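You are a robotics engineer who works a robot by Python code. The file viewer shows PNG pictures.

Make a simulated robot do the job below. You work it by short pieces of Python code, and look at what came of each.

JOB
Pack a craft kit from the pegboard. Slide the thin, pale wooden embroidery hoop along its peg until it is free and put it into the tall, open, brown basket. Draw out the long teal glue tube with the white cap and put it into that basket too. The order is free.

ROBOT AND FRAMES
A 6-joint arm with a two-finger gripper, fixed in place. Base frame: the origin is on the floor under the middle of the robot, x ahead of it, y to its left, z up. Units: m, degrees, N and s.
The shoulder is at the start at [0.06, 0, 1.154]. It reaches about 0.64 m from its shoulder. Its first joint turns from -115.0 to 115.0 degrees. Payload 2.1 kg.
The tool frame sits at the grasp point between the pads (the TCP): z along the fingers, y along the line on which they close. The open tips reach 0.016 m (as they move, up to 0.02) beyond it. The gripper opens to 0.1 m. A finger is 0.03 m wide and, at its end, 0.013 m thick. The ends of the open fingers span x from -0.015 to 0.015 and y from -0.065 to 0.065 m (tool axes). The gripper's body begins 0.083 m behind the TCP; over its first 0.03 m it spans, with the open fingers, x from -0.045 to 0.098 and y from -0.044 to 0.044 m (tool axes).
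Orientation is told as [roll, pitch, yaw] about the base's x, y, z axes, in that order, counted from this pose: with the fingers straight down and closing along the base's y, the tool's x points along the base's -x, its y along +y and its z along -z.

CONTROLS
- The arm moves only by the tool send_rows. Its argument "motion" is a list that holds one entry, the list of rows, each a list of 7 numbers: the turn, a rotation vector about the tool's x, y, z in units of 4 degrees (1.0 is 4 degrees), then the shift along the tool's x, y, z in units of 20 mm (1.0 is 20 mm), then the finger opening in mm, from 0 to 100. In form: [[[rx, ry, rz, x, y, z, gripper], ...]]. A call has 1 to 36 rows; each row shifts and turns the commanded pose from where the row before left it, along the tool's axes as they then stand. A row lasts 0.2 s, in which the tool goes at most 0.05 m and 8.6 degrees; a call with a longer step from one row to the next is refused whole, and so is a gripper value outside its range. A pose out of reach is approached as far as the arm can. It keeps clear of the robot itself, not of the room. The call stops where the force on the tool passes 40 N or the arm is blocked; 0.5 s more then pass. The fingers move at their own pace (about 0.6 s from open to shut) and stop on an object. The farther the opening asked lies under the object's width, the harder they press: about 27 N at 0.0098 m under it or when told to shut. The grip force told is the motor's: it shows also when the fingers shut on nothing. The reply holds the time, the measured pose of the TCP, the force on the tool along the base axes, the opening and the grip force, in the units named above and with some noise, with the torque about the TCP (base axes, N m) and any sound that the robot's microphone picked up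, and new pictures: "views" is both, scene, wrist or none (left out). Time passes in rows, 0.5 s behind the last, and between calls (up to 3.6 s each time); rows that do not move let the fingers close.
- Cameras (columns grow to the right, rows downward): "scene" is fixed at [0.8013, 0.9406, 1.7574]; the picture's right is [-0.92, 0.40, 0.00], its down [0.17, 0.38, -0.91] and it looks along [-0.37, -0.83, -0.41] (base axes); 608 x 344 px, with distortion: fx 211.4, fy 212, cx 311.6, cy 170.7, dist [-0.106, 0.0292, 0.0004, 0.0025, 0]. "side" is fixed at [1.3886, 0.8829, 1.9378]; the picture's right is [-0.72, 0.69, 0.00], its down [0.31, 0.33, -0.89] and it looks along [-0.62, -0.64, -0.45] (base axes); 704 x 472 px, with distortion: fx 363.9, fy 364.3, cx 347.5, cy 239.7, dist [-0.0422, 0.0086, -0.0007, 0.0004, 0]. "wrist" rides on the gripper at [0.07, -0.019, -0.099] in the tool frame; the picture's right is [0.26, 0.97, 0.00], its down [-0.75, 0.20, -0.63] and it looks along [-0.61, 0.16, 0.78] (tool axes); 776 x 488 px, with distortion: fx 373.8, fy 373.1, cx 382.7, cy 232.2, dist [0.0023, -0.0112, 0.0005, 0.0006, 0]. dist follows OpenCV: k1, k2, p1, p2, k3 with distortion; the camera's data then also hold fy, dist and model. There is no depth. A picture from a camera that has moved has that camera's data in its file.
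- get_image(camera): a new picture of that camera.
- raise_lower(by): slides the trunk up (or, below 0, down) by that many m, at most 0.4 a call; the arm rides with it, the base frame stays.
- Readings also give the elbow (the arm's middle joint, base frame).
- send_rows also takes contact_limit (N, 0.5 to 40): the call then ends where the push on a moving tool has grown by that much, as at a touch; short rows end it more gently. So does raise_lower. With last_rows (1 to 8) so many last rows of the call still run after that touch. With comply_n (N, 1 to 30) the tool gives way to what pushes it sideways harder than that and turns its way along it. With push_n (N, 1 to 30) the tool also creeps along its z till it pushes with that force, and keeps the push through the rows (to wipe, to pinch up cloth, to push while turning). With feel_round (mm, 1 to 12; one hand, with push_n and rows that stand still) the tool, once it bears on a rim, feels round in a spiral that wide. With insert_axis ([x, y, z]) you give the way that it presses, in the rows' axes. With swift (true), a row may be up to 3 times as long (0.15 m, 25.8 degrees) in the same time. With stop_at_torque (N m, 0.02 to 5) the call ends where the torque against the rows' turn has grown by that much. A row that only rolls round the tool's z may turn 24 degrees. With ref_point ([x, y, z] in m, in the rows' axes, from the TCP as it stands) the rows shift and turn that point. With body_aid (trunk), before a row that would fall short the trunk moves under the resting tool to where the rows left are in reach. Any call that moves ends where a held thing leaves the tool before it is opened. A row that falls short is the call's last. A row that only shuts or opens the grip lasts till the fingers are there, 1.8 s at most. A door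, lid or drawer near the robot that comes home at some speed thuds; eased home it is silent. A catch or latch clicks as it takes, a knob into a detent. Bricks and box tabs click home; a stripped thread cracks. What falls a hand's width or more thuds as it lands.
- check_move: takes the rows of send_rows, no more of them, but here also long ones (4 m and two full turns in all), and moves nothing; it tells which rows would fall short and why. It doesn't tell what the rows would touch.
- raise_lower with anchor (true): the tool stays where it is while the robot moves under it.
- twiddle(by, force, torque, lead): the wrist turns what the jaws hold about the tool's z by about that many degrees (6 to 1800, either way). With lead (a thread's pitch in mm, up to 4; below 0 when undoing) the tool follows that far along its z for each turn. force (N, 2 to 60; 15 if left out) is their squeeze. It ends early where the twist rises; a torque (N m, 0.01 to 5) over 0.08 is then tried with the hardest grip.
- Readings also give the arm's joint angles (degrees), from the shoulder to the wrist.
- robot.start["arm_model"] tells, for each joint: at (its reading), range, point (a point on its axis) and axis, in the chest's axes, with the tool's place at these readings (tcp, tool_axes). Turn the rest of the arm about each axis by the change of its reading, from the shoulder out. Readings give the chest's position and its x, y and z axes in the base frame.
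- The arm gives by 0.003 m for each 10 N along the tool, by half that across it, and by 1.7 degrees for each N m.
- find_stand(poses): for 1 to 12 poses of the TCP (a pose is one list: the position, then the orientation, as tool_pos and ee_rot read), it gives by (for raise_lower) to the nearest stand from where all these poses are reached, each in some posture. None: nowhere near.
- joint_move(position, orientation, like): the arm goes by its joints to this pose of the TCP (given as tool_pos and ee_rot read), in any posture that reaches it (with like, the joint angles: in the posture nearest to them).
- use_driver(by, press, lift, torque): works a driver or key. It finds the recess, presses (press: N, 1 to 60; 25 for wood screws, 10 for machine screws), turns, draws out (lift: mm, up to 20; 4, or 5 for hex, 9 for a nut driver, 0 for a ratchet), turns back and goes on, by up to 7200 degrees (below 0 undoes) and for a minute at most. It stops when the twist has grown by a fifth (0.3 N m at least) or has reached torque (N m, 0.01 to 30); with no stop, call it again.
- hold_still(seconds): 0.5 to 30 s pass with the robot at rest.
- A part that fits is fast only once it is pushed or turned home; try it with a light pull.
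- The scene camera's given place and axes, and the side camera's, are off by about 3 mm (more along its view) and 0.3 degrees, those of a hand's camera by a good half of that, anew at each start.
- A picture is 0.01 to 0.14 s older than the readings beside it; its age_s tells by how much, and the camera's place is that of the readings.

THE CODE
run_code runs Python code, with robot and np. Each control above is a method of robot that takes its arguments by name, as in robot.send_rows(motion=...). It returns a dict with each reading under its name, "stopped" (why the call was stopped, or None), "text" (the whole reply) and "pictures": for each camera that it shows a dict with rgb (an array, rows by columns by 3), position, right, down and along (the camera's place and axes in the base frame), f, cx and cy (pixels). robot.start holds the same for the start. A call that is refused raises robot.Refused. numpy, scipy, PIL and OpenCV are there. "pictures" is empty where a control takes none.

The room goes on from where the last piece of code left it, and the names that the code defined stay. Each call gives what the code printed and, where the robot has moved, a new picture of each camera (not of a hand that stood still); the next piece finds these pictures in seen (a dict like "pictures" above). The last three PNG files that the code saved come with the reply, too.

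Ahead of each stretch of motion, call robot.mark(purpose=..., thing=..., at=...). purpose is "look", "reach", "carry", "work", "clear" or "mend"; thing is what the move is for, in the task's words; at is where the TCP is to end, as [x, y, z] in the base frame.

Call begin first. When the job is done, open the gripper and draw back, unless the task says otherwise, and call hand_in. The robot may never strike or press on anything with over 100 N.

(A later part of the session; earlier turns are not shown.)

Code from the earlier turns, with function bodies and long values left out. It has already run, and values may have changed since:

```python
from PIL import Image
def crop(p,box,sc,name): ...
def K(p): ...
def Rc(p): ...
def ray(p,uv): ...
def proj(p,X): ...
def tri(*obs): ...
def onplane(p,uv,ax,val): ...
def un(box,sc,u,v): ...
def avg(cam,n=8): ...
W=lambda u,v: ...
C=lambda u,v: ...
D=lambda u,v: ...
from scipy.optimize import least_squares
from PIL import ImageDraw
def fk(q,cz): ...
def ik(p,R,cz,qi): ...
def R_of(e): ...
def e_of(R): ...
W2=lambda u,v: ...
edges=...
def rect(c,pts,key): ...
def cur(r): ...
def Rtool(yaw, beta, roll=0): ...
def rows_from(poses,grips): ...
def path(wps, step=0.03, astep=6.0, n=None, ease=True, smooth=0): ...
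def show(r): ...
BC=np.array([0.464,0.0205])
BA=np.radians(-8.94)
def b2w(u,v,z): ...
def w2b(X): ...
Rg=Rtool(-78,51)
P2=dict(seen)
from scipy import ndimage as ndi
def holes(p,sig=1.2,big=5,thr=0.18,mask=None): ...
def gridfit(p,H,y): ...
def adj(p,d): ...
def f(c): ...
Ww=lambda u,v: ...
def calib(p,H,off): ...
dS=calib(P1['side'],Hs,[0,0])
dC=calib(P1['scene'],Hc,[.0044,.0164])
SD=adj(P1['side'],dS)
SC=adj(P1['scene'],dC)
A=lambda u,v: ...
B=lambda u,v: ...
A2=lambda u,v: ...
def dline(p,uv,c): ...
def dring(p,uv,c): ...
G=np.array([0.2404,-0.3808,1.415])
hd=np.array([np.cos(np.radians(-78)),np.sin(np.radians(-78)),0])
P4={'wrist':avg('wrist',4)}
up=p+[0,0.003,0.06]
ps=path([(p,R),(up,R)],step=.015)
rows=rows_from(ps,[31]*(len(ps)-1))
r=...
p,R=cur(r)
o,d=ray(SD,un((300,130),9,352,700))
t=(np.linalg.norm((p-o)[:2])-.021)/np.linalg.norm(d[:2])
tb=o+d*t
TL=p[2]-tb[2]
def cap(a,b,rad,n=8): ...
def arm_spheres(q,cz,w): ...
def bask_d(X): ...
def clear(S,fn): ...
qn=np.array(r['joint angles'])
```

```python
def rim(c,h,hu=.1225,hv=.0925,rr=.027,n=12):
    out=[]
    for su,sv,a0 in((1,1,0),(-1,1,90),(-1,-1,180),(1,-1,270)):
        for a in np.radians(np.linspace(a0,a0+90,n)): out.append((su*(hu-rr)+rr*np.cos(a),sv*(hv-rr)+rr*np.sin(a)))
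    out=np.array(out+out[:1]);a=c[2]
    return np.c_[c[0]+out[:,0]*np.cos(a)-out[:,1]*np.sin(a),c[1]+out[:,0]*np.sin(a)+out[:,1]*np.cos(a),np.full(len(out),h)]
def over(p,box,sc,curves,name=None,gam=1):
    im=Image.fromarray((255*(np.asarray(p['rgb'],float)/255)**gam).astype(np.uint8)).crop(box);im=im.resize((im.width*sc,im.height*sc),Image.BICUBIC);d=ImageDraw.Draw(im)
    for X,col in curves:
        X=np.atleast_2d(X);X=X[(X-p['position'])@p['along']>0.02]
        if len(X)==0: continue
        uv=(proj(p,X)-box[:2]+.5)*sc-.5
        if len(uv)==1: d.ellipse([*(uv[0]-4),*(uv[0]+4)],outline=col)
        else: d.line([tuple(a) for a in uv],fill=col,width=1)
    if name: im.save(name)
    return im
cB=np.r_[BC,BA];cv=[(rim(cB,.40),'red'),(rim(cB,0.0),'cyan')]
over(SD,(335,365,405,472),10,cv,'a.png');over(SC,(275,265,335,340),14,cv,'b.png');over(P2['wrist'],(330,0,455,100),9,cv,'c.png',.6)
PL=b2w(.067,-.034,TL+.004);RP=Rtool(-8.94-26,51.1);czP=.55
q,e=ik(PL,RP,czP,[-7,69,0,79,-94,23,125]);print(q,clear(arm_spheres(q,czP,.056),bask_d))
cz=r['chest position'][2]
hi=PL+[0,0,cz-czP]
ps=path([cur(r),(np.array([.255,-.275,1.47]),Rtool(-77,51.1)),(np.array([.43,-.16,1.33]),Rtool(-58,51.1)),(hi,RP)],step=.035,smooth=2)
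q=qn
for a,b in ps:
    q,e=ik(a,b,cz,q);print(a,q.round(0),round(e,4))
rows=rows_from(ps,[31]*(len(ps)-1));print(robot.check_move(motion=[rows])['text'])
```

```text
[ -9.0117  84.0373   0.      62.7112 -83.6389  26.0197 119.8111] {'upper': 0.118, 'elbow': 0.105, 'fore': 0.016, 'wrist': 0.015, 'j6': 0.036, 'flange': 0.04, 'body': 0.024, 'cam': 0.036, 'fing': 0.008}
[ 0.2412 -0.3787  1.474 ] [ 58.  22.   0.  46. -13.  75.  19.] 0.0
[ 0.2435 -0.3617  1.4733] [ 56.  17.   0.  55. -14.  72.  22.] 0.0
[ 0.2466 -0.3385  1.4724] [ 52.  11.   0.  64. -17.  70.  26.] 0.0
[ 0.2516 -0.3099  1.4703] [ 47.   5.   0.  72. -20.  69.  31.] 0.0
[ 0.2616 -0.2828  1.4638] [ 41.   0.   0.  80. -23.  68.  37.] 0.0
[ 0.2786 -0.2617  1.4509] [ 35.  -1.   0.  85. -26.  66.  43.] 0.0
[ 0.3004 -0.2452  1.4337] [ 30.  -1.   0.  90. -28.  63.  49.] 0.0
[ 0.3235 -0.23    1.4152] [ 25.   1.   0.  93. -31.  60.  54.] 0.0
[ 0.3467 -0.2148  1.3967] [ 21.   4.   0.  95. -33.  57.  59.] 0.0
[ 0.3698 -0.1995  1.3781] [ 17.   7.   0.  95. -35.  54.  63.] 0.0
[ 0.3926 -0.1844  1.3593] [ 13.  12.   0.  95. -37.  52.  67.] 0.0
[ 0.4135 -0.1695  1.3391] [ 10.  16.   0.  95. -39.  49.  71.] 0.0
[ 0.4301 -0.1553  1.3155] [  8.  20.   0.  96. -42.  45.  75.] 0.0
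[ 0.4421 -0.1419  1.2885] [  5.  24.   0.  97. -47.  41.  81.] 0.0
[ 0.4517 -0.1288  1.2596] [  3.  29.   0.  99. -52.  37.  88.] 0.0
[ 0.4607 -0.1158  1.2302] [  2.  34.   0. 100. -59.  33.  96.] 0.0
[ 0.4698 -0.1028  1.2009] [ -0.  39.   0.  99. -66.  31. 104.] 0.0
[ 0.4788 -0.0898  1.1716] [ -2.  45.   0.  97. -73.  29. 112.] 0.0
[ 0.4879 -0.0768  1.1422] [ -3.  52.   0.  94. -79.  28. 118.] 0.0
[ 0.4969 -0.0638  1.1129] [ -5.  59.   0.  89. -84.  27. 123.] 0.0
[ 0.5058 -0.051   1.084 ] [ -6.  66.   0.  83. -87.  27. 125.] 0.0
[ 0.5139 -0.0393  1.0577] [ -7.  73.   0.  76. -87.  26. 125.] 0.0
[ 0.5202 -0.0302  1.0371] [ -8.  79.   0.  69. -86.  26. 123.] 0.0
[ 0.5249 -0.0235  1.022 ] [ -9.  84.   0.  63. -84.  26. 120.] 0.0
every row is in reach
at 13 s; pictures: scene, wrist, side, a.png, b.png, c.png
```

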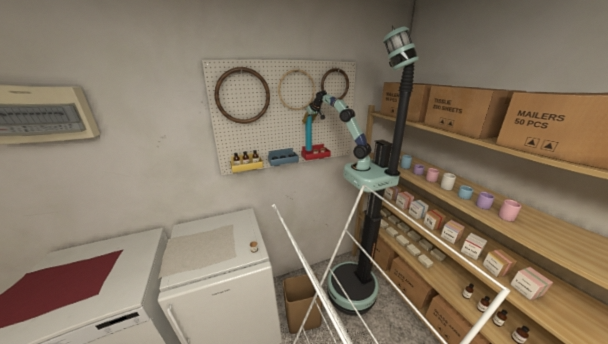

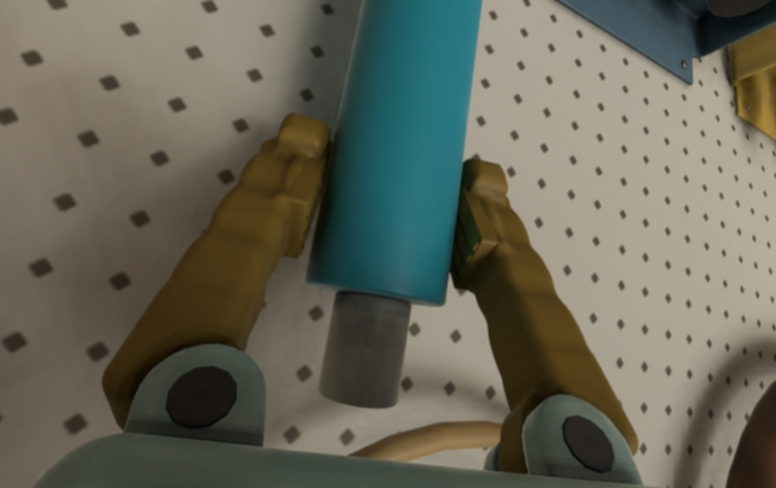

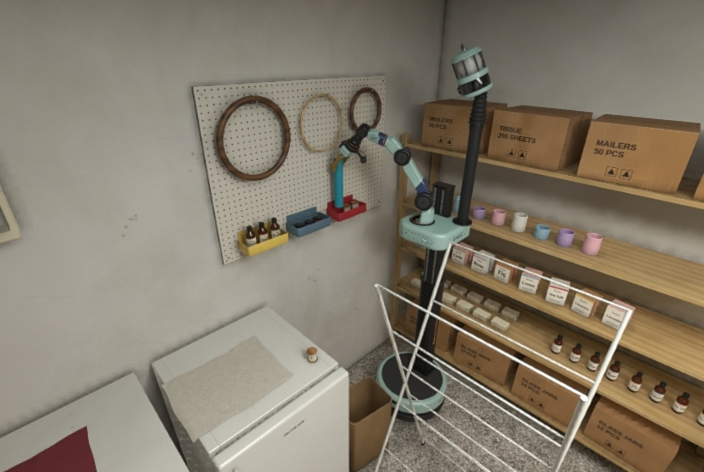

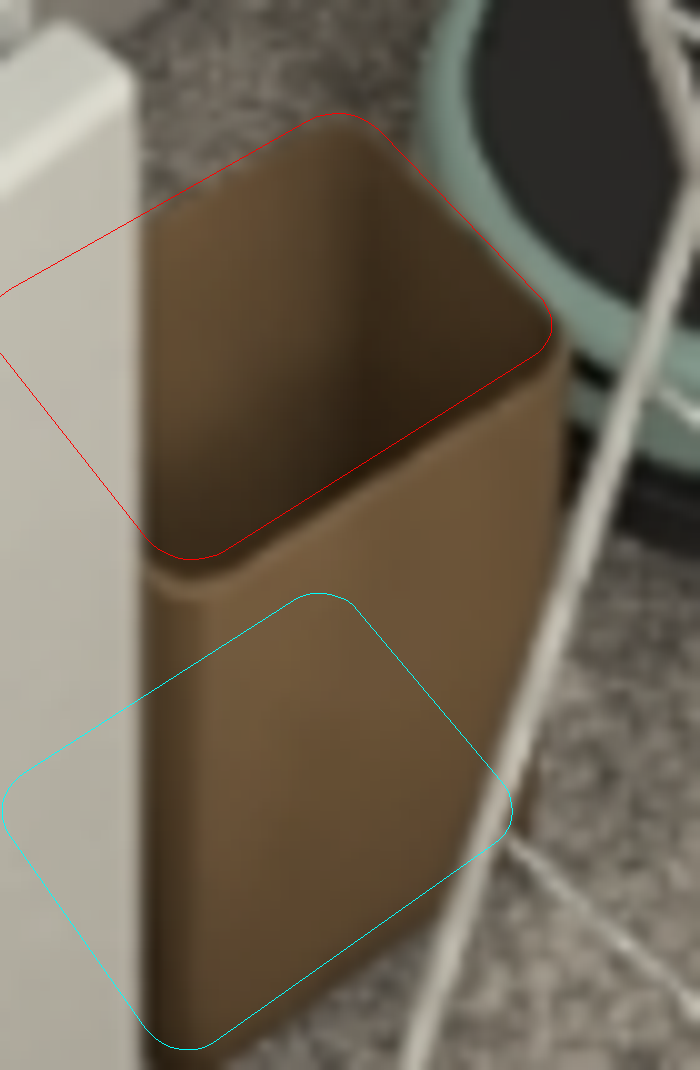

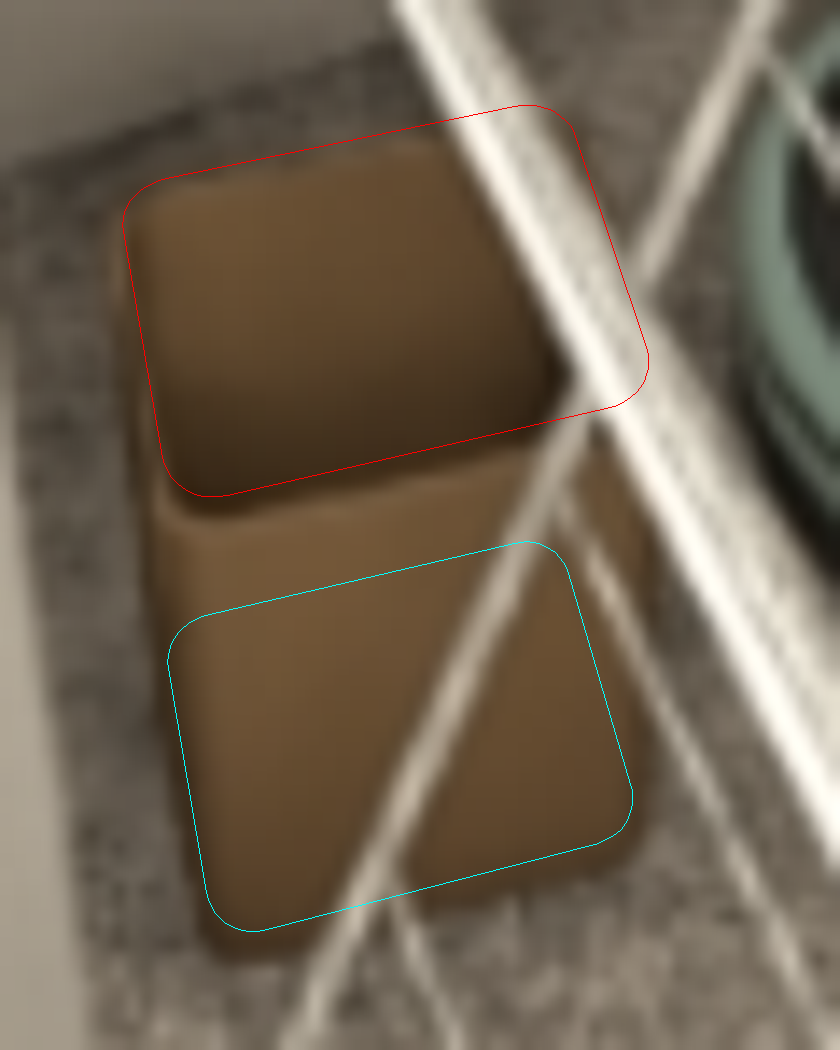

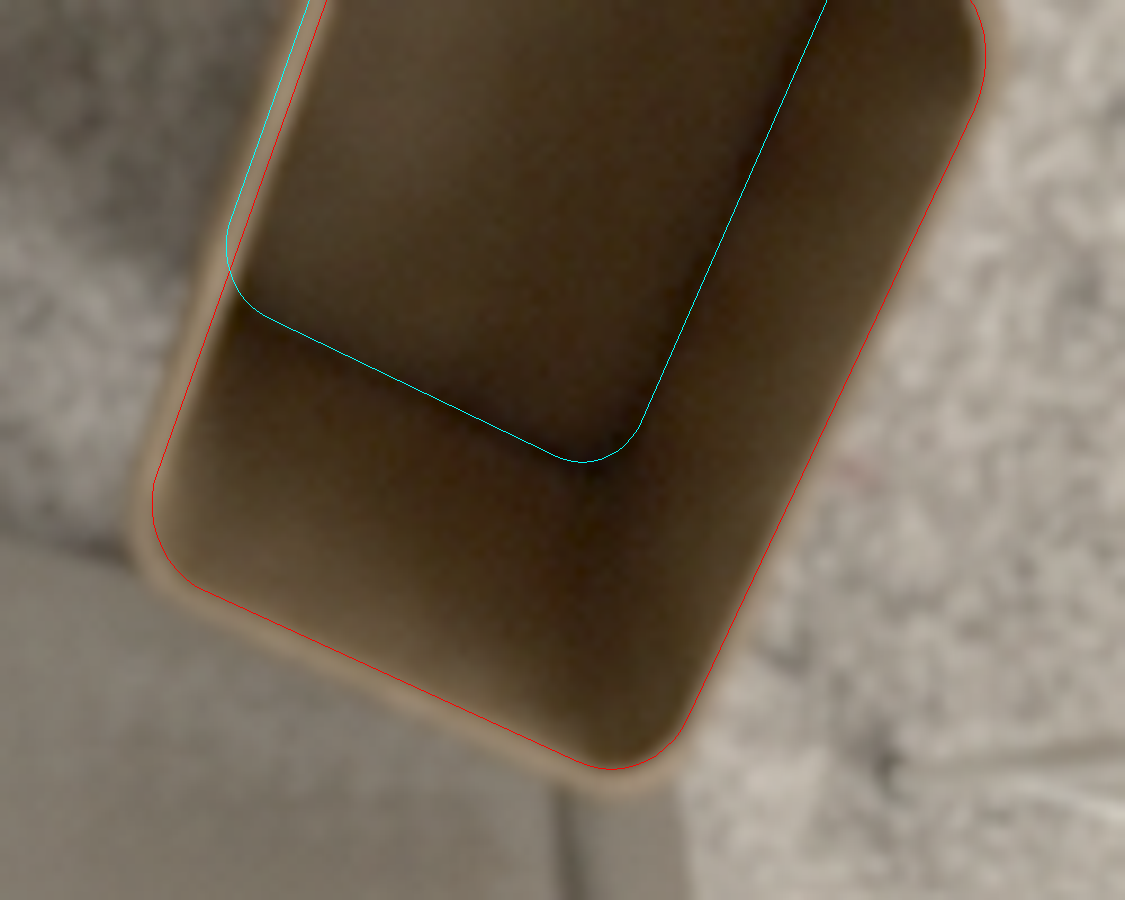

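```python
dW=np.array([0.0007,0.0015,0.0015])
S_=lambda u,v:(SD,un((335,365),10,u,v));C_=lambda u,v:(SC,un((275,265),14,u,v));W3=lambda u,v:(P2['wrist'],un((330,0),9,u,v))
ob=[(k,0,W2(*a),2) for k,v in edges.items() for a in v]
ob+=[('+y',0,S_(*a),1) for a in[(240,568),(400,468),(540,380)]]+[('-y',1,S_(*a),1) for a in[(160,212),(300,130)]]+[('-x',1,S_(*a),1) for a in[(390,150),(540,305)]]
ob+=[('+y',0,C_(*a),.5) for a in[(240,514),(400,475),(520,445)]]+[('-y',1,C_(*a),.5) for a in[(170,190),(420,135)]]
ob+=[('+x',0,W3(*a),2) for a in[(220,595),(560,752)]]+[('+y',0,W3(*a),2) for a in[(700,680),(960,130)]]+[('-y',0,W3(*a),2) for a in[(333,5),(175,450)]]
ob+=[('+x',1,W3(*a),2) for a in[(200,612),(550,775)]]+[('-y',1,W3(*a),2) for a in[(295,5),(140,450)]]
def f(c):
    return [w*(rect(c,onplane(*o,2,c[5])[None],k)[0]-out*c[6]*(1 if k[0]=='+' else -1)) for k,out,o,w in ob]
r_=least_squares(f,[.464,.02,-.156,.12,.09,.39,.006]);print(r_.x,np.degrees(r_.x[2]),r_.fun)
```

```text
[ 0.4677  0.0218 -0.1562  0.1223  0.092   0.3841  0.0092] -8.949319650261465 [-0.0007 -0.0014  0.0005 -0.0023  0.0011  0.0028 -0.0006  0.0007  0.0015  0.0007  0.0006 -0.001   0.0009  0.0015  0.0019 -0.0006 -0.0022 -0.0002
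 -0.0004 -0.0003 -0.0009 -0.0015  0.0011 -0.      0.0006  0.0013 -0.0005  0.0006  0.0002  0.0014 -0.0028 -0.0008 -0.0018 -0.0003]
at 13 s; pictures: none, as the robot has not moved
```

```python
BC=np.array([0.4677,0.0218]);HB=.385;cB=np.r_[BC,BA]
def bask_d(X):
    L=w2b(X);a=np.abs(L[:,:2])-[.1262-.029,.096-.029]
    sd=np.linalg.norm(np.maximum(a,0),axis=1)+np.minimum(a.max(1),0)-.029
    return np.hypot(np.abs(sd),np.maximum(L[:,2]-HB,0))-.004
PL=b2w(.068,-.035,TL+.008);czP=.555
q,e=ik(PL,RP,czP,[-7,69,0,79,-94,23,125]);print(PL,q,clear(arm_spheres(q,czP,.056),bask_d))
hi=PL+[0,0,cz-czP]
ps=path([cur(r),(np.array([.255,-.275,1.47]),Rtool(-77,51.1)),(np.array([.43,-.16,1.33]),Rtool(-58,51.1)),(hi,RP)],step=.035,smooth=2)
rows=rows_from(ps,[31]*(len(ps)-1));t=robot.check_move(motion=[rows])['text'];print(t)
assert 'every row' in t
robot.mark(purpose="carry",thing="teal glue tube",at=list(map(float,PL)))
r=robot.send_rows(motion=[rows]);show(r);print(hi,e_of(RP))
if r['stopped'] is None and np.linalg.norm(cur(r)[0]-hi)<.006:
    r=robot.raise_lower(by=-0.4);show(r)
```

```text
[ 0.5294 -0.0233  0.2236] [ -8.9234  85.4332   0.      59.5033 -80.0387  26.2279 115.7204] {'upper': 0.13, 'elbow': 0.118, 'fore': 0.028, 'wrist': 0.018, 'j6': 0.039, 'flange': 0.043, 'body': 0.025, 'cam': 0.039, 'fing': 0.009}
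every row is in reach
{'stopped': None, 't': 18.1, 'tool_pos': [0.5284, -0.0222, 1.0196], 'ee_rot': [-0.1, -39.0, -34.9], 'wrist_force': [-0.3, 0.6, -2.2], 'moment': [0.02, 0.0, 0.0], 'grip_width': 0.0427, 'grip_force': 26.5, 'joint angles': [-9.1, 85.6, 0.0, 59.9, -81.4, 26.2, 117.2], 'trunk travel left (down, up)': [-0.989, 0.001], 'chest position': [-0.0011, -0.0003, 1.3543]}
[ 0.5294 -0.0233  1.021 ] [  0.   -38.9  -34.94]
{'stopped': None, 't': 23.4, 'tool_pos': [0.5279, -0.0222, 0.6193], 'ee_rot': [-0.2, -39.0, -34.9], 'wrist_force': [-0.1, -0.3, -2.4], 'moment': [0.0, -0.01, -0.04], 'grip_width': 0.0427, 'grip_force': 27.4, 'joint angles': [-9.1, 86.5, 0.0, 58.9, -81.2, 26.3, 117.0], 'trunk travel left (down, up)': [-0.589, 0.401], 'chest position': [0.0001, 0.0, 0.9573]}
at 23 s; pictures: scene, wrist, side
```

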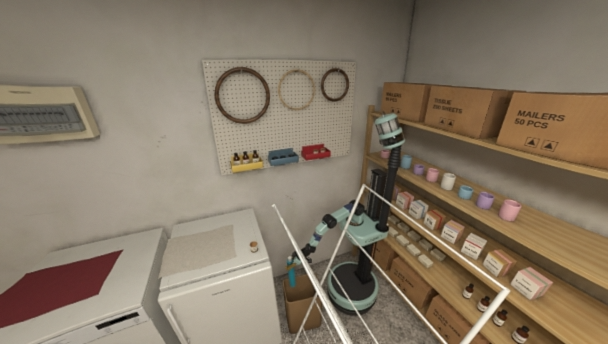

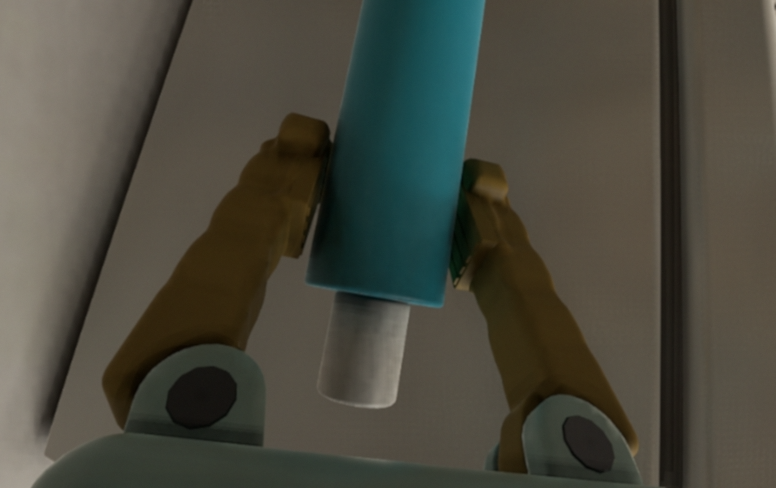

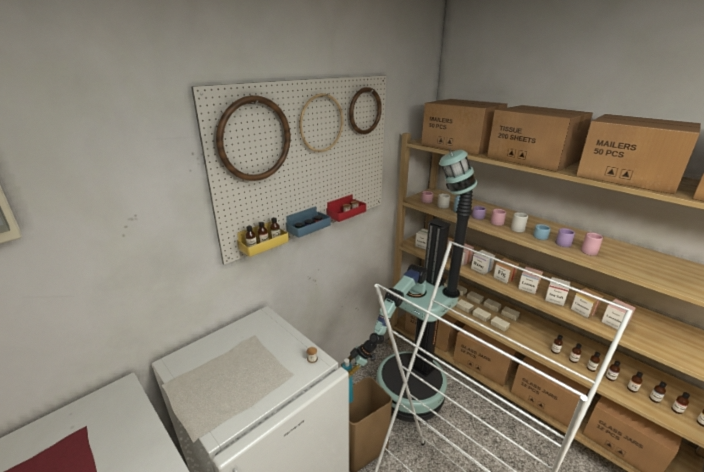

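```python
p,R=cur(r);Q={c:avg(c,4) for c in('scene','wrist','side')}
def edge_pts(pic,rows_,u0,u1):
    im=np.asarray(pic['rgb'],float);s_=im[...,2]-im[...,0];out=[]
    for v in rows_:
        a=s_[v,u0:u1];i=np.where(a>8)[0];out+=[(u0+i[0]-.5,v),(u0+i[-1]+.5,v)]
    return out
def tube_fit(pic,p):
    E=edge_pts(pic,[3,30,60,90,112,260,275],280,520)
    def f(c):
        ax=np.array([c[2],c[3],1]);ax/=np.linalg.norm(ax);o_=[]
        for uv in E:
            o,d=ray(pic,uv);n=np.cross(d,ax);n/=np.linalg.norm(n);o_.append(abs((np.array([c[0],c[1],p[2]])-o)@n)-.0212)
        return o_
    x=least_squares(f,[p[0],p[1],0,0],loss='soft_l1',f_scale=.0003).x;return x[:2]-p[:2],np.degrees(x[2:])
print(tube_fit(P4['wrist'],np.array([0.2413,-0.3816,1.4151])),tube_fit(Q['wrist'],p))
cv=[(rim(cB,HB),'red'),(np.array([p,p-[0,0,TL]]),'yellow')]
over(adj(Q['scene'],dC),(265,235,345,340),10,cv,'a.png');over(adj(Q['side'],dS),(320,320,420,472),7,cv,'b.png')
```

```text
(array([ 0.0021, -0.    ]), array([ 1.3182, -2.382 ])) (array([0.007 , 0.0015]), array([11.8876, -3.1442]))
at 23 s; pictures: a.png, b.png
```

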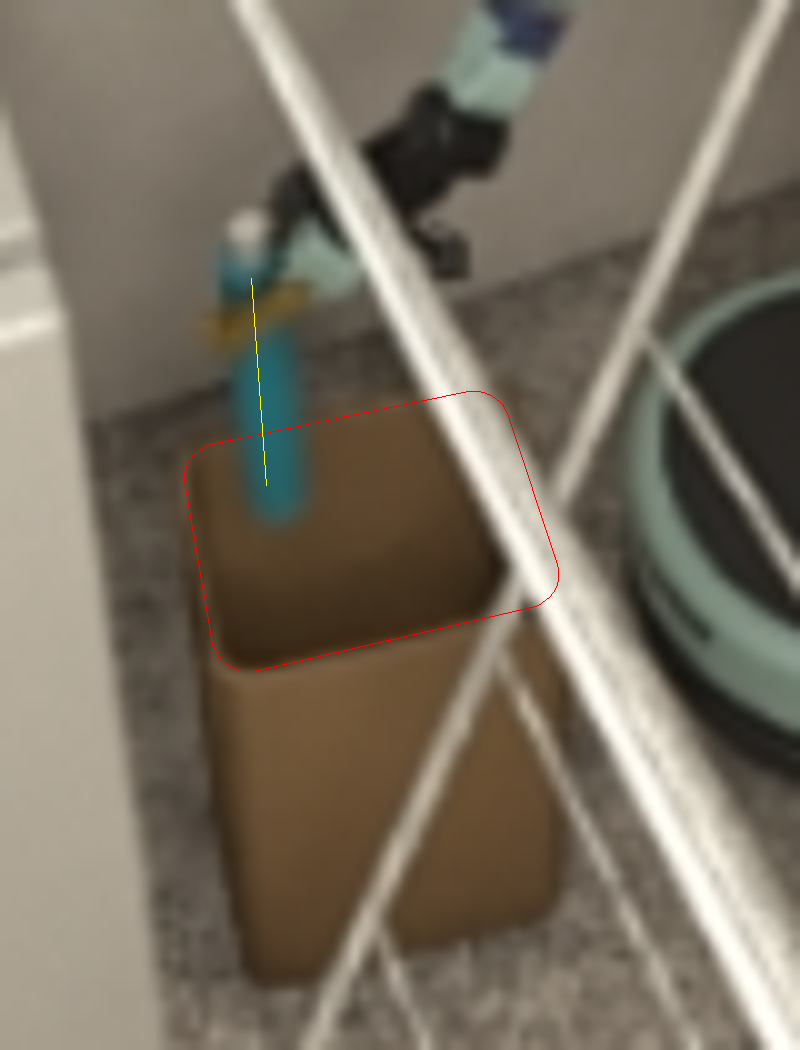

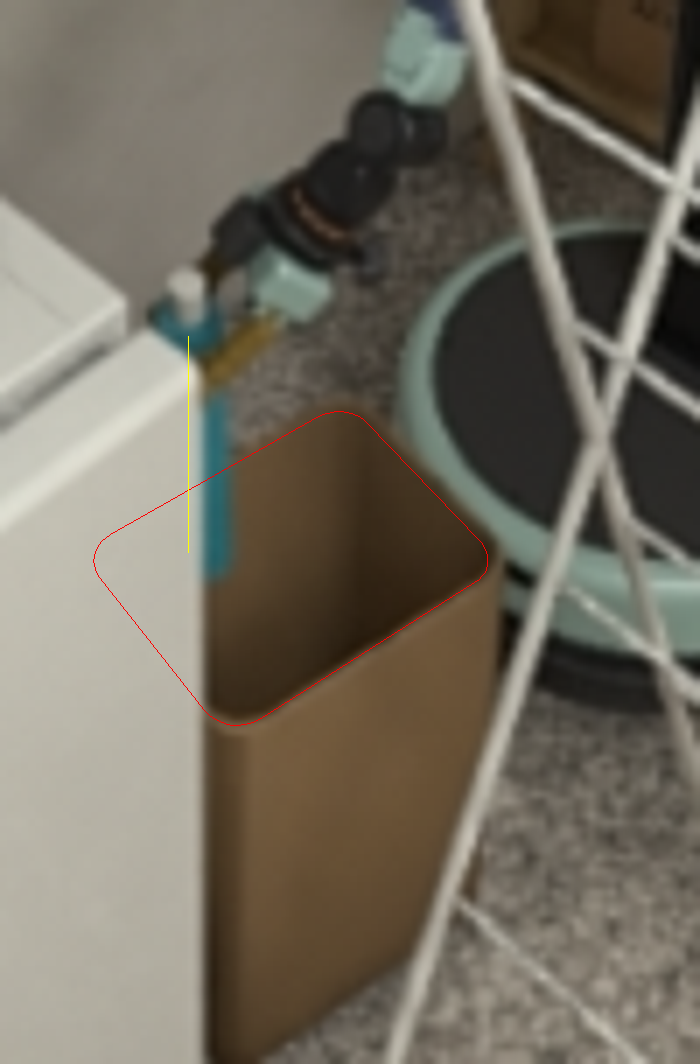

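```python
RH=.1208;rh=.0056
def hoop_pose_in_basket(th,phi,alpha,cen,spin=0,back=.003):
    # th: plane direction in the basket; phi: lean of the hoop's top toward -n; spin: turn of the grip round the hoop's axis
    a=BA+np.radians(th);d=np.array([np.cos(a),np.sin(a),0]);n=np.array([-np.sin(a),np.cos(a),0]);z=np.array([0,0,1.])
    ph=np.radians(phi);upv=np.cos(ph)*z-np.sin(ph)*n;N=np.cos(ph)*n+np.sin(ph)*z
    sp=np.radians(spin);rr=-(np.cos(sp)*upv-np.sin(sp)*d)   # from the grip toward the centre
    al=np.radians(alpha);tz=rr*np.sin(al)-N*np.cos(al);ty=rr*np.cos(al)+N*np.sin(al);tx=np.cross(ty,tz)
    c=b2w(cen[0],cen[1],.008+rh+RH*np.cos(ph));g=c-RH*rr
    t=np.linspace(0,2*np.pi,73);ring=c+RH*(np.outer(np.cos(t),d)+np.outer(np.sin(t),upv))
    return g-back*tz,np.c_[tx,ty,tz],ring
def tube_d(tp):
    def f(X):
        h=np.linalg.norm(X[:,:2]-tp[:2],axis=1)
        return np.minimum(np.hypot(np.maximum(h-.0212,0),np.maximum(X[:,2]-.25,0)),np.hypot(np.maximum(h-.011,0),np.maximum(X[:,2]-.277,0)))
    return f
for tuv in[(.054,-.028),(.068,-.035)]:
  tp=b2w(*tuv,0)
  for al,phi,spin in[(60,5,0),(60,10,0),(65,5,0),(65,8,0),(65,0,0),(65,5,8)]:
    pp,RR,ring=hoop_pose_in_basket(35,phi,al,(0,0),spin)
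    q,e=ik(pp,RR,.50,[-7,69,0,60,0,60,0]);S=arm_spheres(q,.5,.024);S['ring']=[(a,rh) for a in ring]
    cb=clear(S,bask_d);ct=clear(S,tube_d(tp))
    print(tuv,al,phi,spin,q.round(0),round(e,3),{k:cb[k] for k in('fore','wrist','j6','flange','body','cam','ring')},'tube',{k:ct[k] for k in('fing','ring')})
```

```text
(0.054, -0.028) 60 5 0 [-15.  65.   0.  65. -33.  49.  11.] 0.0 {'fore': 0.04, 'wrist': 0.029, 'j6': 0.014, 'flange': 0.007, 'body': 0.006, 'cam': 0.023, 'ring': 0.016} tube {'fing': -0.001, 'ring': 0.017}
(0.054, -0.028) 60 10 0 [-11.  66.   0.  61. -26.  50.   1.] 0.0 {'fore': 0.055, 'wrist': 0.042, 'j6': 0.034, 'flange': 0.024, 'body': 0.021, 'cam': 0.021, 'ring': 0.015} tube {'fing': -0.004, 'ring': 0.007}
(0.054, -0.028) 65 5 0 [-12.  65.   0.  63. -26.  50.   3.] 0.0 {'fore': 0.053, 'wrist': 0.041, 'j6': 0.026, 'flange': 0.015, 'body': 0.012, 'cam': 0.028, 'ring': 0.016} tube {'fing': -0.002, 'ring': 0.017}
(0.054, -0.028) 65 8 0 [-10.  66.   0.  60. -21.  51.  -3.] 0.0 {'fore': 0.063, 'wrist': 0.05, 'j6': 0.037, 'flange': 0.026, 'body': 0.022, 'cam': 0.02, 'ring': 0.016} tube {'fing': -0.004, 'ring': 0.011}
(0.054, -0.028) 65 0 0 [-16.  64.   0.  67. -33.  49.  12.] 0.0 {'fore': 0.039, 'wrist': 0.028, 'j6': 0.007, 'flange': -0.002, 'body': -0.003, 'cam': 0.017, 'ring': 0.017} tube {'fing': 0.007, 'ring': 0.027}
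(0.054, -0.028) 65 5 8 [-10.  55.   0.  87. -36.  30.  17.] 0.0 {'fore': 0.056, 'wrist': 0.042, 'j6': 0.035, 'flange': 0.026, 'body': 0.029, 'cam': 0.002, 'ring': 0.016} tube {'fing': 0.012, 'ring': 0.017}
(0.068, -0.035) 60 5 0 [-15.  65.   0.  65. -33.  49.  11.] 0.0 {'fore': 0.04, 'wrist': 0.029, 'j6': 0.014, 'flange': 0.007, 'body': 0.006, 'cam': 0.023, 'ring': 0.016} tube {'fing': 0.014, 'ring': 0.031}
(0.068, -0.035) 60 10 0 [-11.  66.   0.  61. -26.  50.   1.] 0.0 {'fore': 0.055, 'wrist': 0.042, 'j6': 0.034, 'flange': 0.024, 'body': 0.021, 'cam': 0.021, 'ring': 0.015} tube {'fing': 0.006, 'ring': 0.021}
(0.068, -0.035) 65 5 0 [-12.  65.   0.  63. -26.  50.   3.] 0.0 {'fore': 0.053, 'wrist': 0.041, 'j6': 0.026, 'flange': 0.015, 'body': 0.012, 'cam': 0.028, 'ring': 0.016} tube {'fing': 0.014, 'ring': 0.031}
(0.068, -0.035) 65 8 0 [-10.  66.   0.  60. -21.  51.  -3.] 0.0 {'fore': 0.063, 'wrist': 0.05, 'j6': 0.037, 'flange': 0.026, 'body': 0.022, 'cam': 0.02, 'ring': 0.016} tube {'fing': 0.009, 'ring': 0.025}
(0.068, -0.035) 65 0 0 [-16.  64.   0.  67. -33.  49.  12.] 0.0 {'fore': 0.039, 'wrist': 0.028, 'j6': 0.007, 'flange': -0.002, 'body': -0.003, 'cam': 0.017, 'ring': 0.017} tube {'fing': 0.023, 'ring': 0.041}
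(0.068, -0.035) 65 5 8 [-10.  55.   0.  87. -36.  30.  17.] 0.0 {'fore': 0.056, 'wrist': 0.042, 'j6': 0.035, 'flange': 0.026, 'body': 0.029, 'cam': 0.002, 'ring': 0.016} tube {'fing': 0.026, 'ring': 0.031}
at 23 s; pictures: none, as the robot has not moved
```

```python
r=robot.raise_lower(by=-0.355);show(r)
p,R=cur(r);Q={c:avg(c,5) for c in('scene','wrist','side')}
def edge_pts(pic,rows_,u0,u1):
    im=np.asarray(pic['rgb'],float);s_=ndi.gaussian_filter((im[...,2]-im[...,0]),(1,.3));out=[]
    for v in rows_:
        a=s_[v,u0:u1];i=np.where(a>0)[0]
        for j,sg in((i[0],1),(i[-1],-1)):
            seg=np.arange(j-5,j+6);lo=a[j-sg*5];hi_=a[j+sg*4];mid=(lo+hi_)/2
            xs=seg[::sg];ys=np.maximum.accumulate(a[xs]);out.append((u0+float(np.interp(mid,ys,xs)),v))
    return out
print(tube_fit(P4['wrist'],np.array([0.2413,-0.3816,1.4151])),tube_fit(Q['wrist'],p))
cv=[(rim(cB,HB),'red'),(np.array([p,p-[0,0,TL]]),'yellow')]
over(adj(Q['scene'],dC),(265,235,345,340),10,cv,'a.png');over(adj(Q['side'],dS),(320,320,420,472),7,cv,'b.png');over(Q['wrist'],(0,0,776,488),2,cv,'c.png',.6)
```

```text
{'stopped': None, 't': 28.0, 'tool_pos': [0.5276, -0.0219, 0.2639], 'ee_rot': [-0.1, -39.0, -34.9], 'wrist_force': [0.4, 0.1, -2.2], 'moment': [-0.01, -0.01, 0.02], 'grip_width': 0.0427, 'grip_force': 27.1, 'joint angles': [-9.0, 86.4, 0.0, 59.0, -81.2, 26.3, 116.9], 'trunk travel left (down, up)': [-0.234, 0.756], 'chest position': [0.0003, 0.0002, 0.6012]}
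(array([0.0002, 0.0028]), array([-0.0483, -0.0592])) (array([0.0083, 0.0016]), array([8.6404, 0.139 ]))
at 28 s; pictures: scene, wrist, side, a.png, b.png, c.png
```

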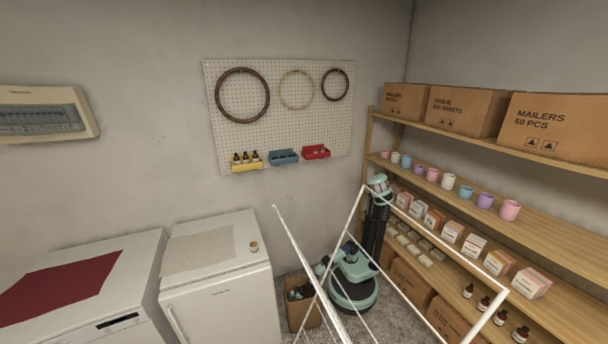

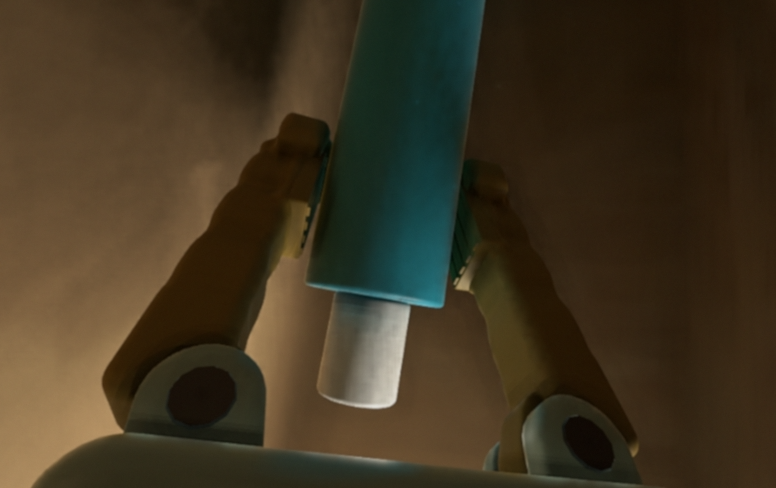

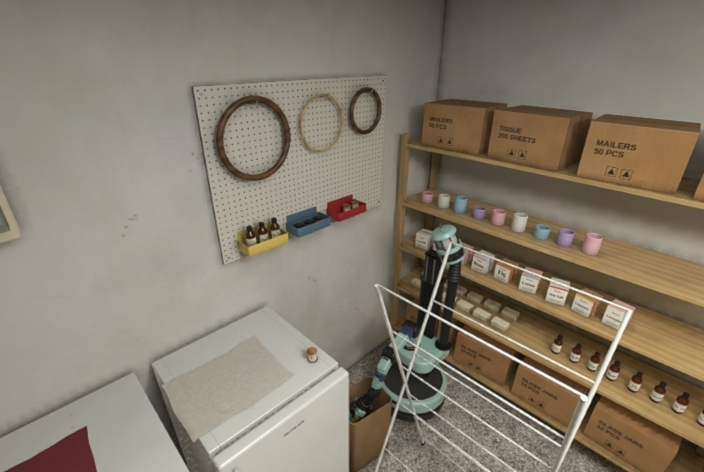

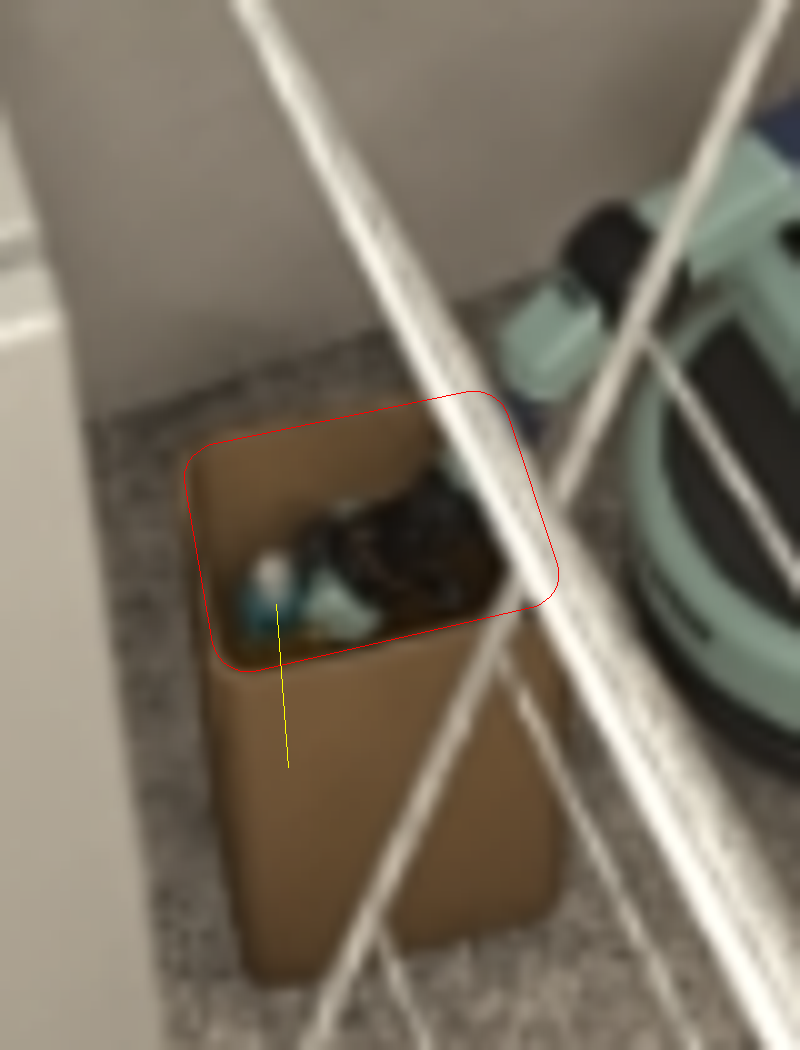

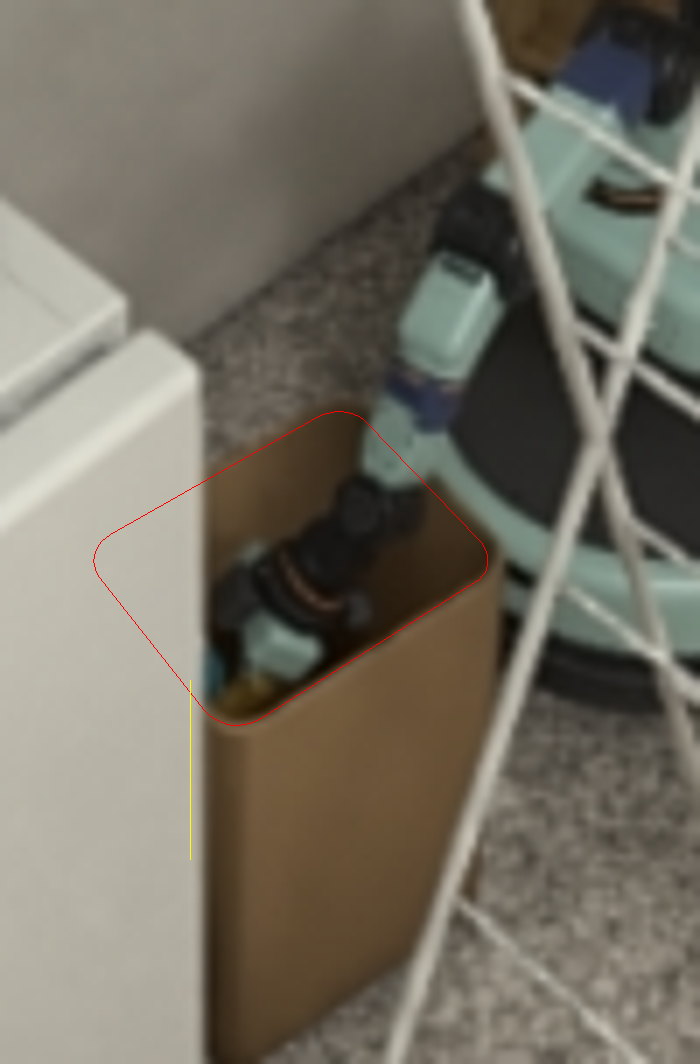

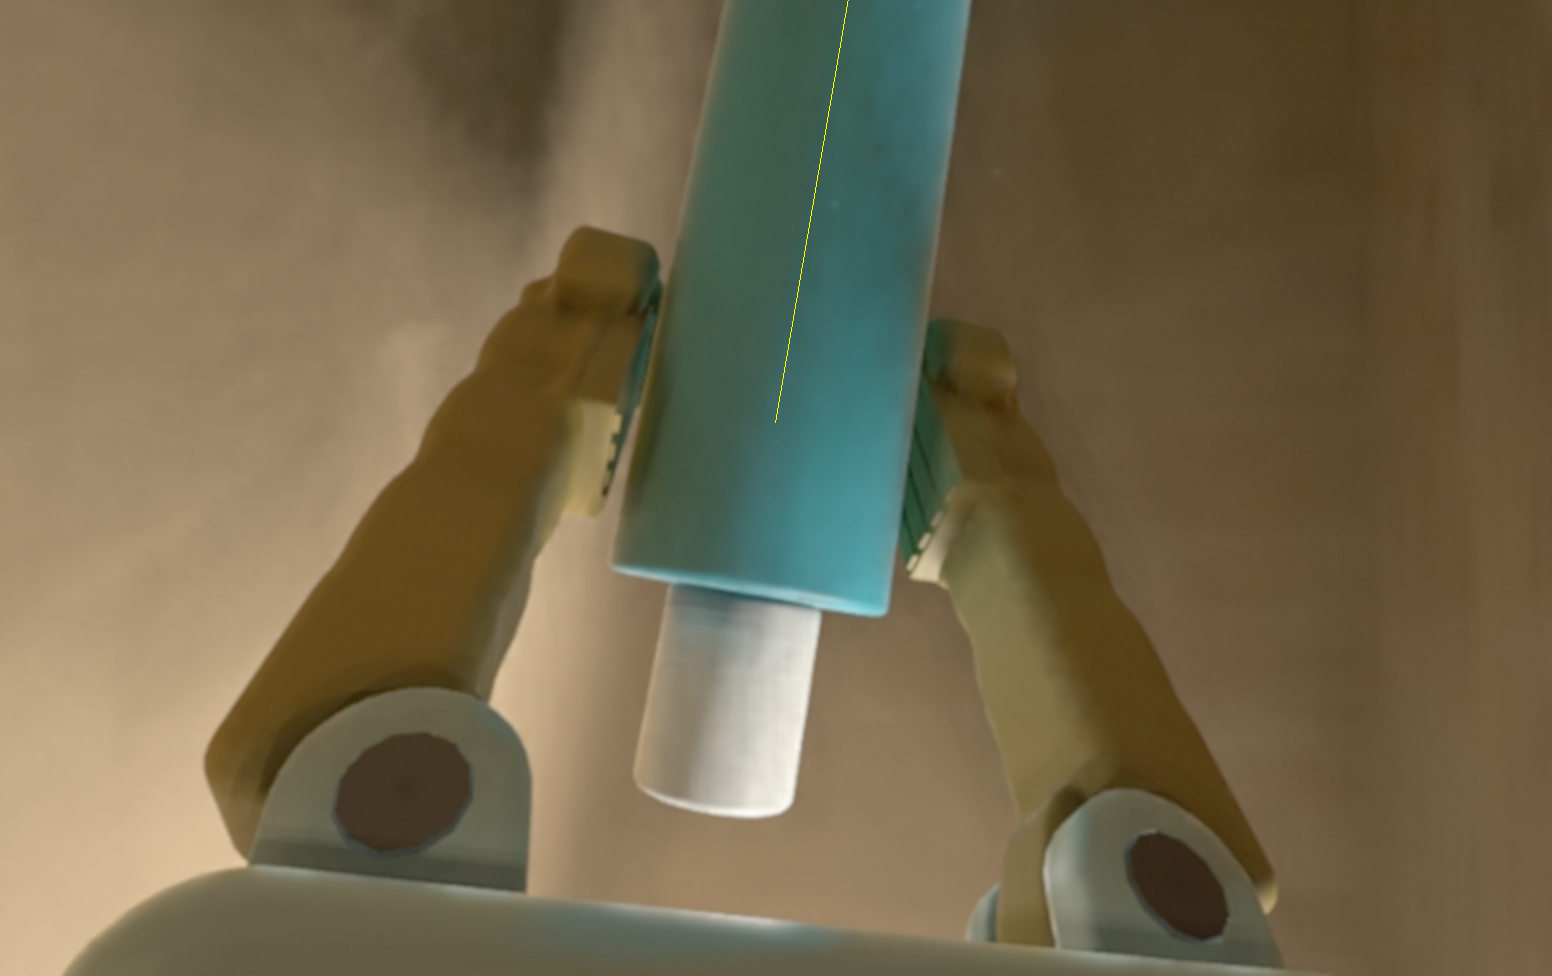

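```python
E=[un((0,0),2,*a) for a in[(724,3),(683,210),(625,490),(614,555),(970,3),(941,210),(896,540),(889,600)]]
def f(c):
    ax=np.array([c[2],c[3],1]);ax/=np.linalg.norm(ax);o_=[]
    for uv in E:
        o,d=ray(Q['wrist'],uv);n=np.cross(d,ax);n/=np.linalg.norm(n);o_.append(abs((np.array([c[0],c[1],p[2]])-o)@n)-.0212)
    return o_
x=least_squares(f,[p[0],p[1],0,0]).x;print(x[:2]-p[:2],np.degrees(x[2:]))
RP2=Rtool(-8.94-29,48.0);cz=r['chest position'][2]
mid=b2w(.069,-.035,.24);end=b2w(.069,-.035,.205)
qn=np.array(r['joint angles'])
for a in(mid,b2w(.069,-.035,.222),end):
    q,e=ik(a,RP2,cz,qn);print(q.round(0),round(e,4),clear(arm_spheres(q,cz,.054),bask_d))
ps=path([cur(r),(mid,RP2),(end,RP2)],step=.006,astep=1.2,ease=False)
rows=rows_from(ps,[31]*(len(ps)-1));print(len(rows),robot.check_move(motion=[rows])['text'])
```

```text
[-0.0023  0.0013] [ 2.7397 -1.1553]
[-11.  97.   0.  45. -78.  31. 116.] 0.0 {'upper': 0.135, 'elbow': 0.122, 'fore': 0.026, 'wrist': 0.016, 'j6': 0.029, 'flange': 0.037, 'body': 0.03, 'cam': 0.041, 'fing': 0.01}
[-11. 105.   0.  32. -71.  32. 108.] 0.0 {'upper': 0.113, 'elbow': 0.099, 'fore': 0.015, 'wrist': 0.016, 'j6': 0.029, 'flange': 0.037, 'body': 0.03, 'cam': 0.041, 'fing': 0.01}
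[-10. 115.   0.  16. -63.  34.  98.] 0.004 {'upper': 0.098, 'elbow': 0.082, 'fore': -0.004, 'wrist': 0.013, 'j6': 0.032, 'flange': 0.039, 'body': 0.028, 'cam': 0.038, 'fing': 0.009}
10 would fall short: row 10 (row 10: the arm is stretched; short by 0.005 m and 0.0 degrees; the last pose is in reach with the trunk moved by -0.1 m; with body_aid the robot looks for a place from which the rows are in reach)
at 28 s; pictures: scene, wrist, side
```

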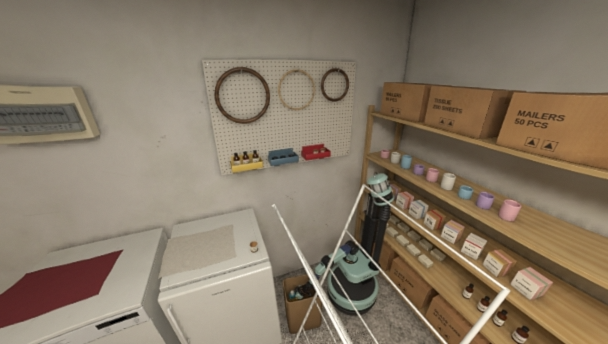

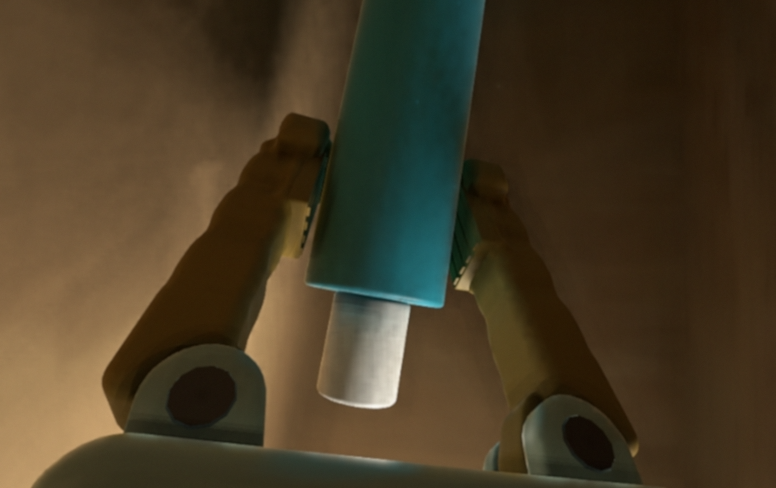

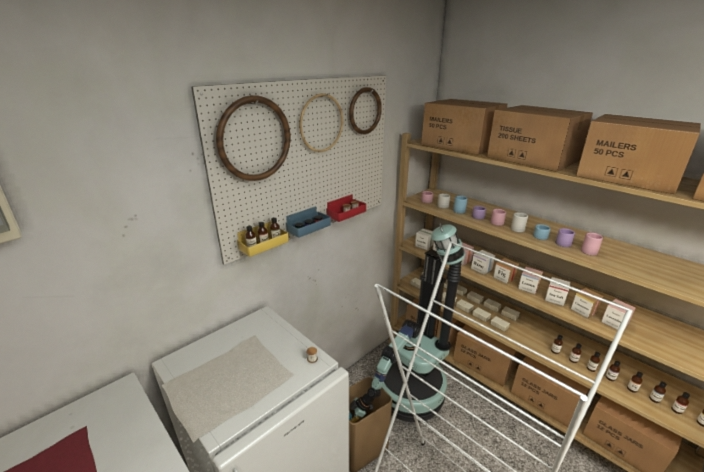

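```python
ps=path([cur(r),(b2w(.070,-.036,.256),RP2)],n=4)
rows=rows_from(ps,[31]*(len(ps)-1))
r=robot.send_rows(motion=[rows],contact_limit=5);show(r)
if r['stopped'] is None:
    r=robot.raise_lower(by=-0.05,contact_limit=2.5);print(r['text'])
```

```text
{'stopped': None, 't': 29.3, 'tool_pos': [0.5306, -0.0254, 0.2574], 'ee_rot': [0.1, -41.8, -37.8], 'wrist_force': [-0.5, -0.7, -2.4], 'moment': [-0.02, -0.03, -0.01], 'grip_width': 0.0427, 'grip_force': 27.4, 'joint angles': [-10.2, 91.3, 0.0, 52.8, -81.6, 30.0, 119.9], 'trunk travel left (down, up)': [-0.234, 0.756], 'chest position': [0.0003, 0.0002, 0.6013]}
t: 32.3
tool_pos: [0.5315, -0.0257, 0.219]
ee_rot: [0.1, -41.8, -37.8]
wrist_force: [0.1, 0.2, -1.6]
moment: [0.01, -0.01, 0.0]
grip_width: 0.0427
grip_force: 27.0
joint angles: [-10.1, 90.4, 0.0, 53.7, -81.6, 29.9, 119.8]
elbow: [0.2747, 0.0383, 0.5266]
trunk travel left (down, up): [-0.197, 0.793]
chest position: [0.0004, 0.0015, 0.561]
chest axes: [[1.0, 0.0, -0.0003], [0.0, 1.0, -0.0001], [0.0003, 0.0001, 1.0]]
stopped: the force on the tool changed by as much as was asked; the commanded pose is now the measured one
at 32 s; pictures: scene, wrist, side
```

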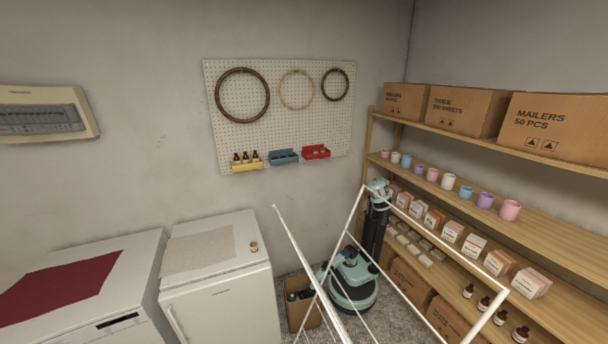

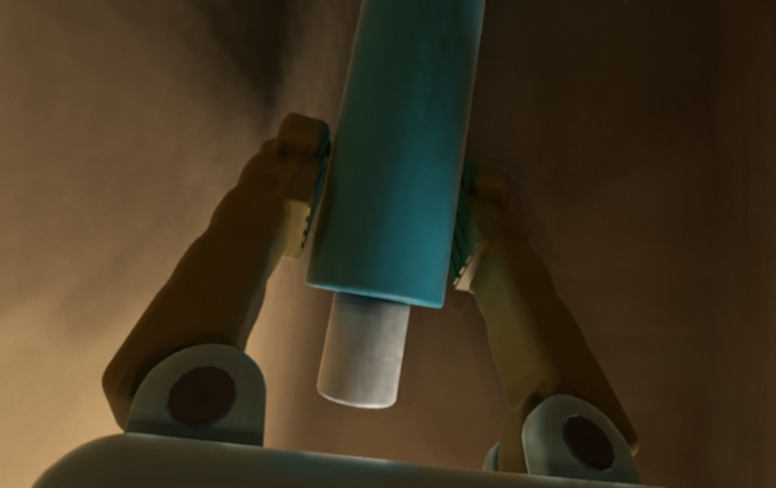

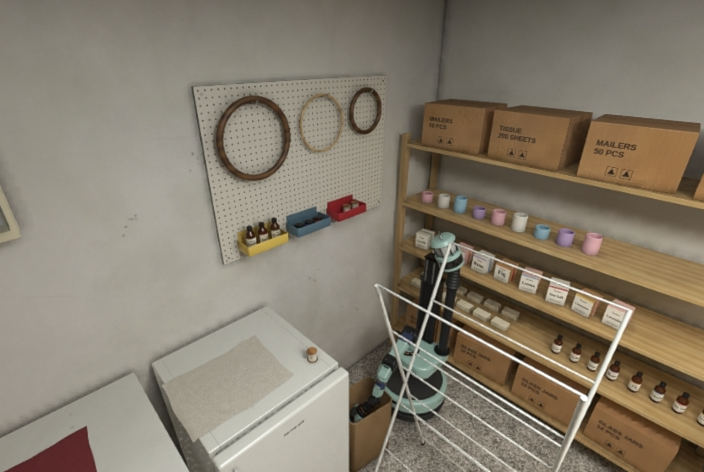

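```python
p,R=cur(r);TUBE_AT=p.copy()
robot.mark(purpose="clear",thing="teal glue tube",at=list(map(float,p+[0,0,.4])))
r=robot.send_rows(motion=[[[0,0,0,0,0,0,56]]]);print(r['text'])
```

```text
t: 33.1
tool_pos: [0.5316, -0.0257, 0.2191]
ee_rot: [0.1, -41.8, -37.8]
wrist_force: [-0.5, 0.4, 0.1]
mean force: [0.24, -0.05, -1.09]
moment: [0.0, 0.02, 0.01]
grip_width: 0.0562
grip_force: 0.3
joint angles: [-10.1, 90.5, 0.0, 53.5, -81.4, 29.9, 119.6]
elbow: [0.2747, 0.0383, 0.5266]
joints allow a turn about the tool's z of: [50.0, -290.0]
trunk travel left (down, up): [-0.197, 0.793]
chest position: [0.0002, 0.0015, 0.5611]
chest axes: [[1.0, 0.0, -0.0001], [0.0, 1.0, -0.0002], [0.0001, 0.0002, 1.0]]
at 33 s; pictures: scene, wrist, side
```

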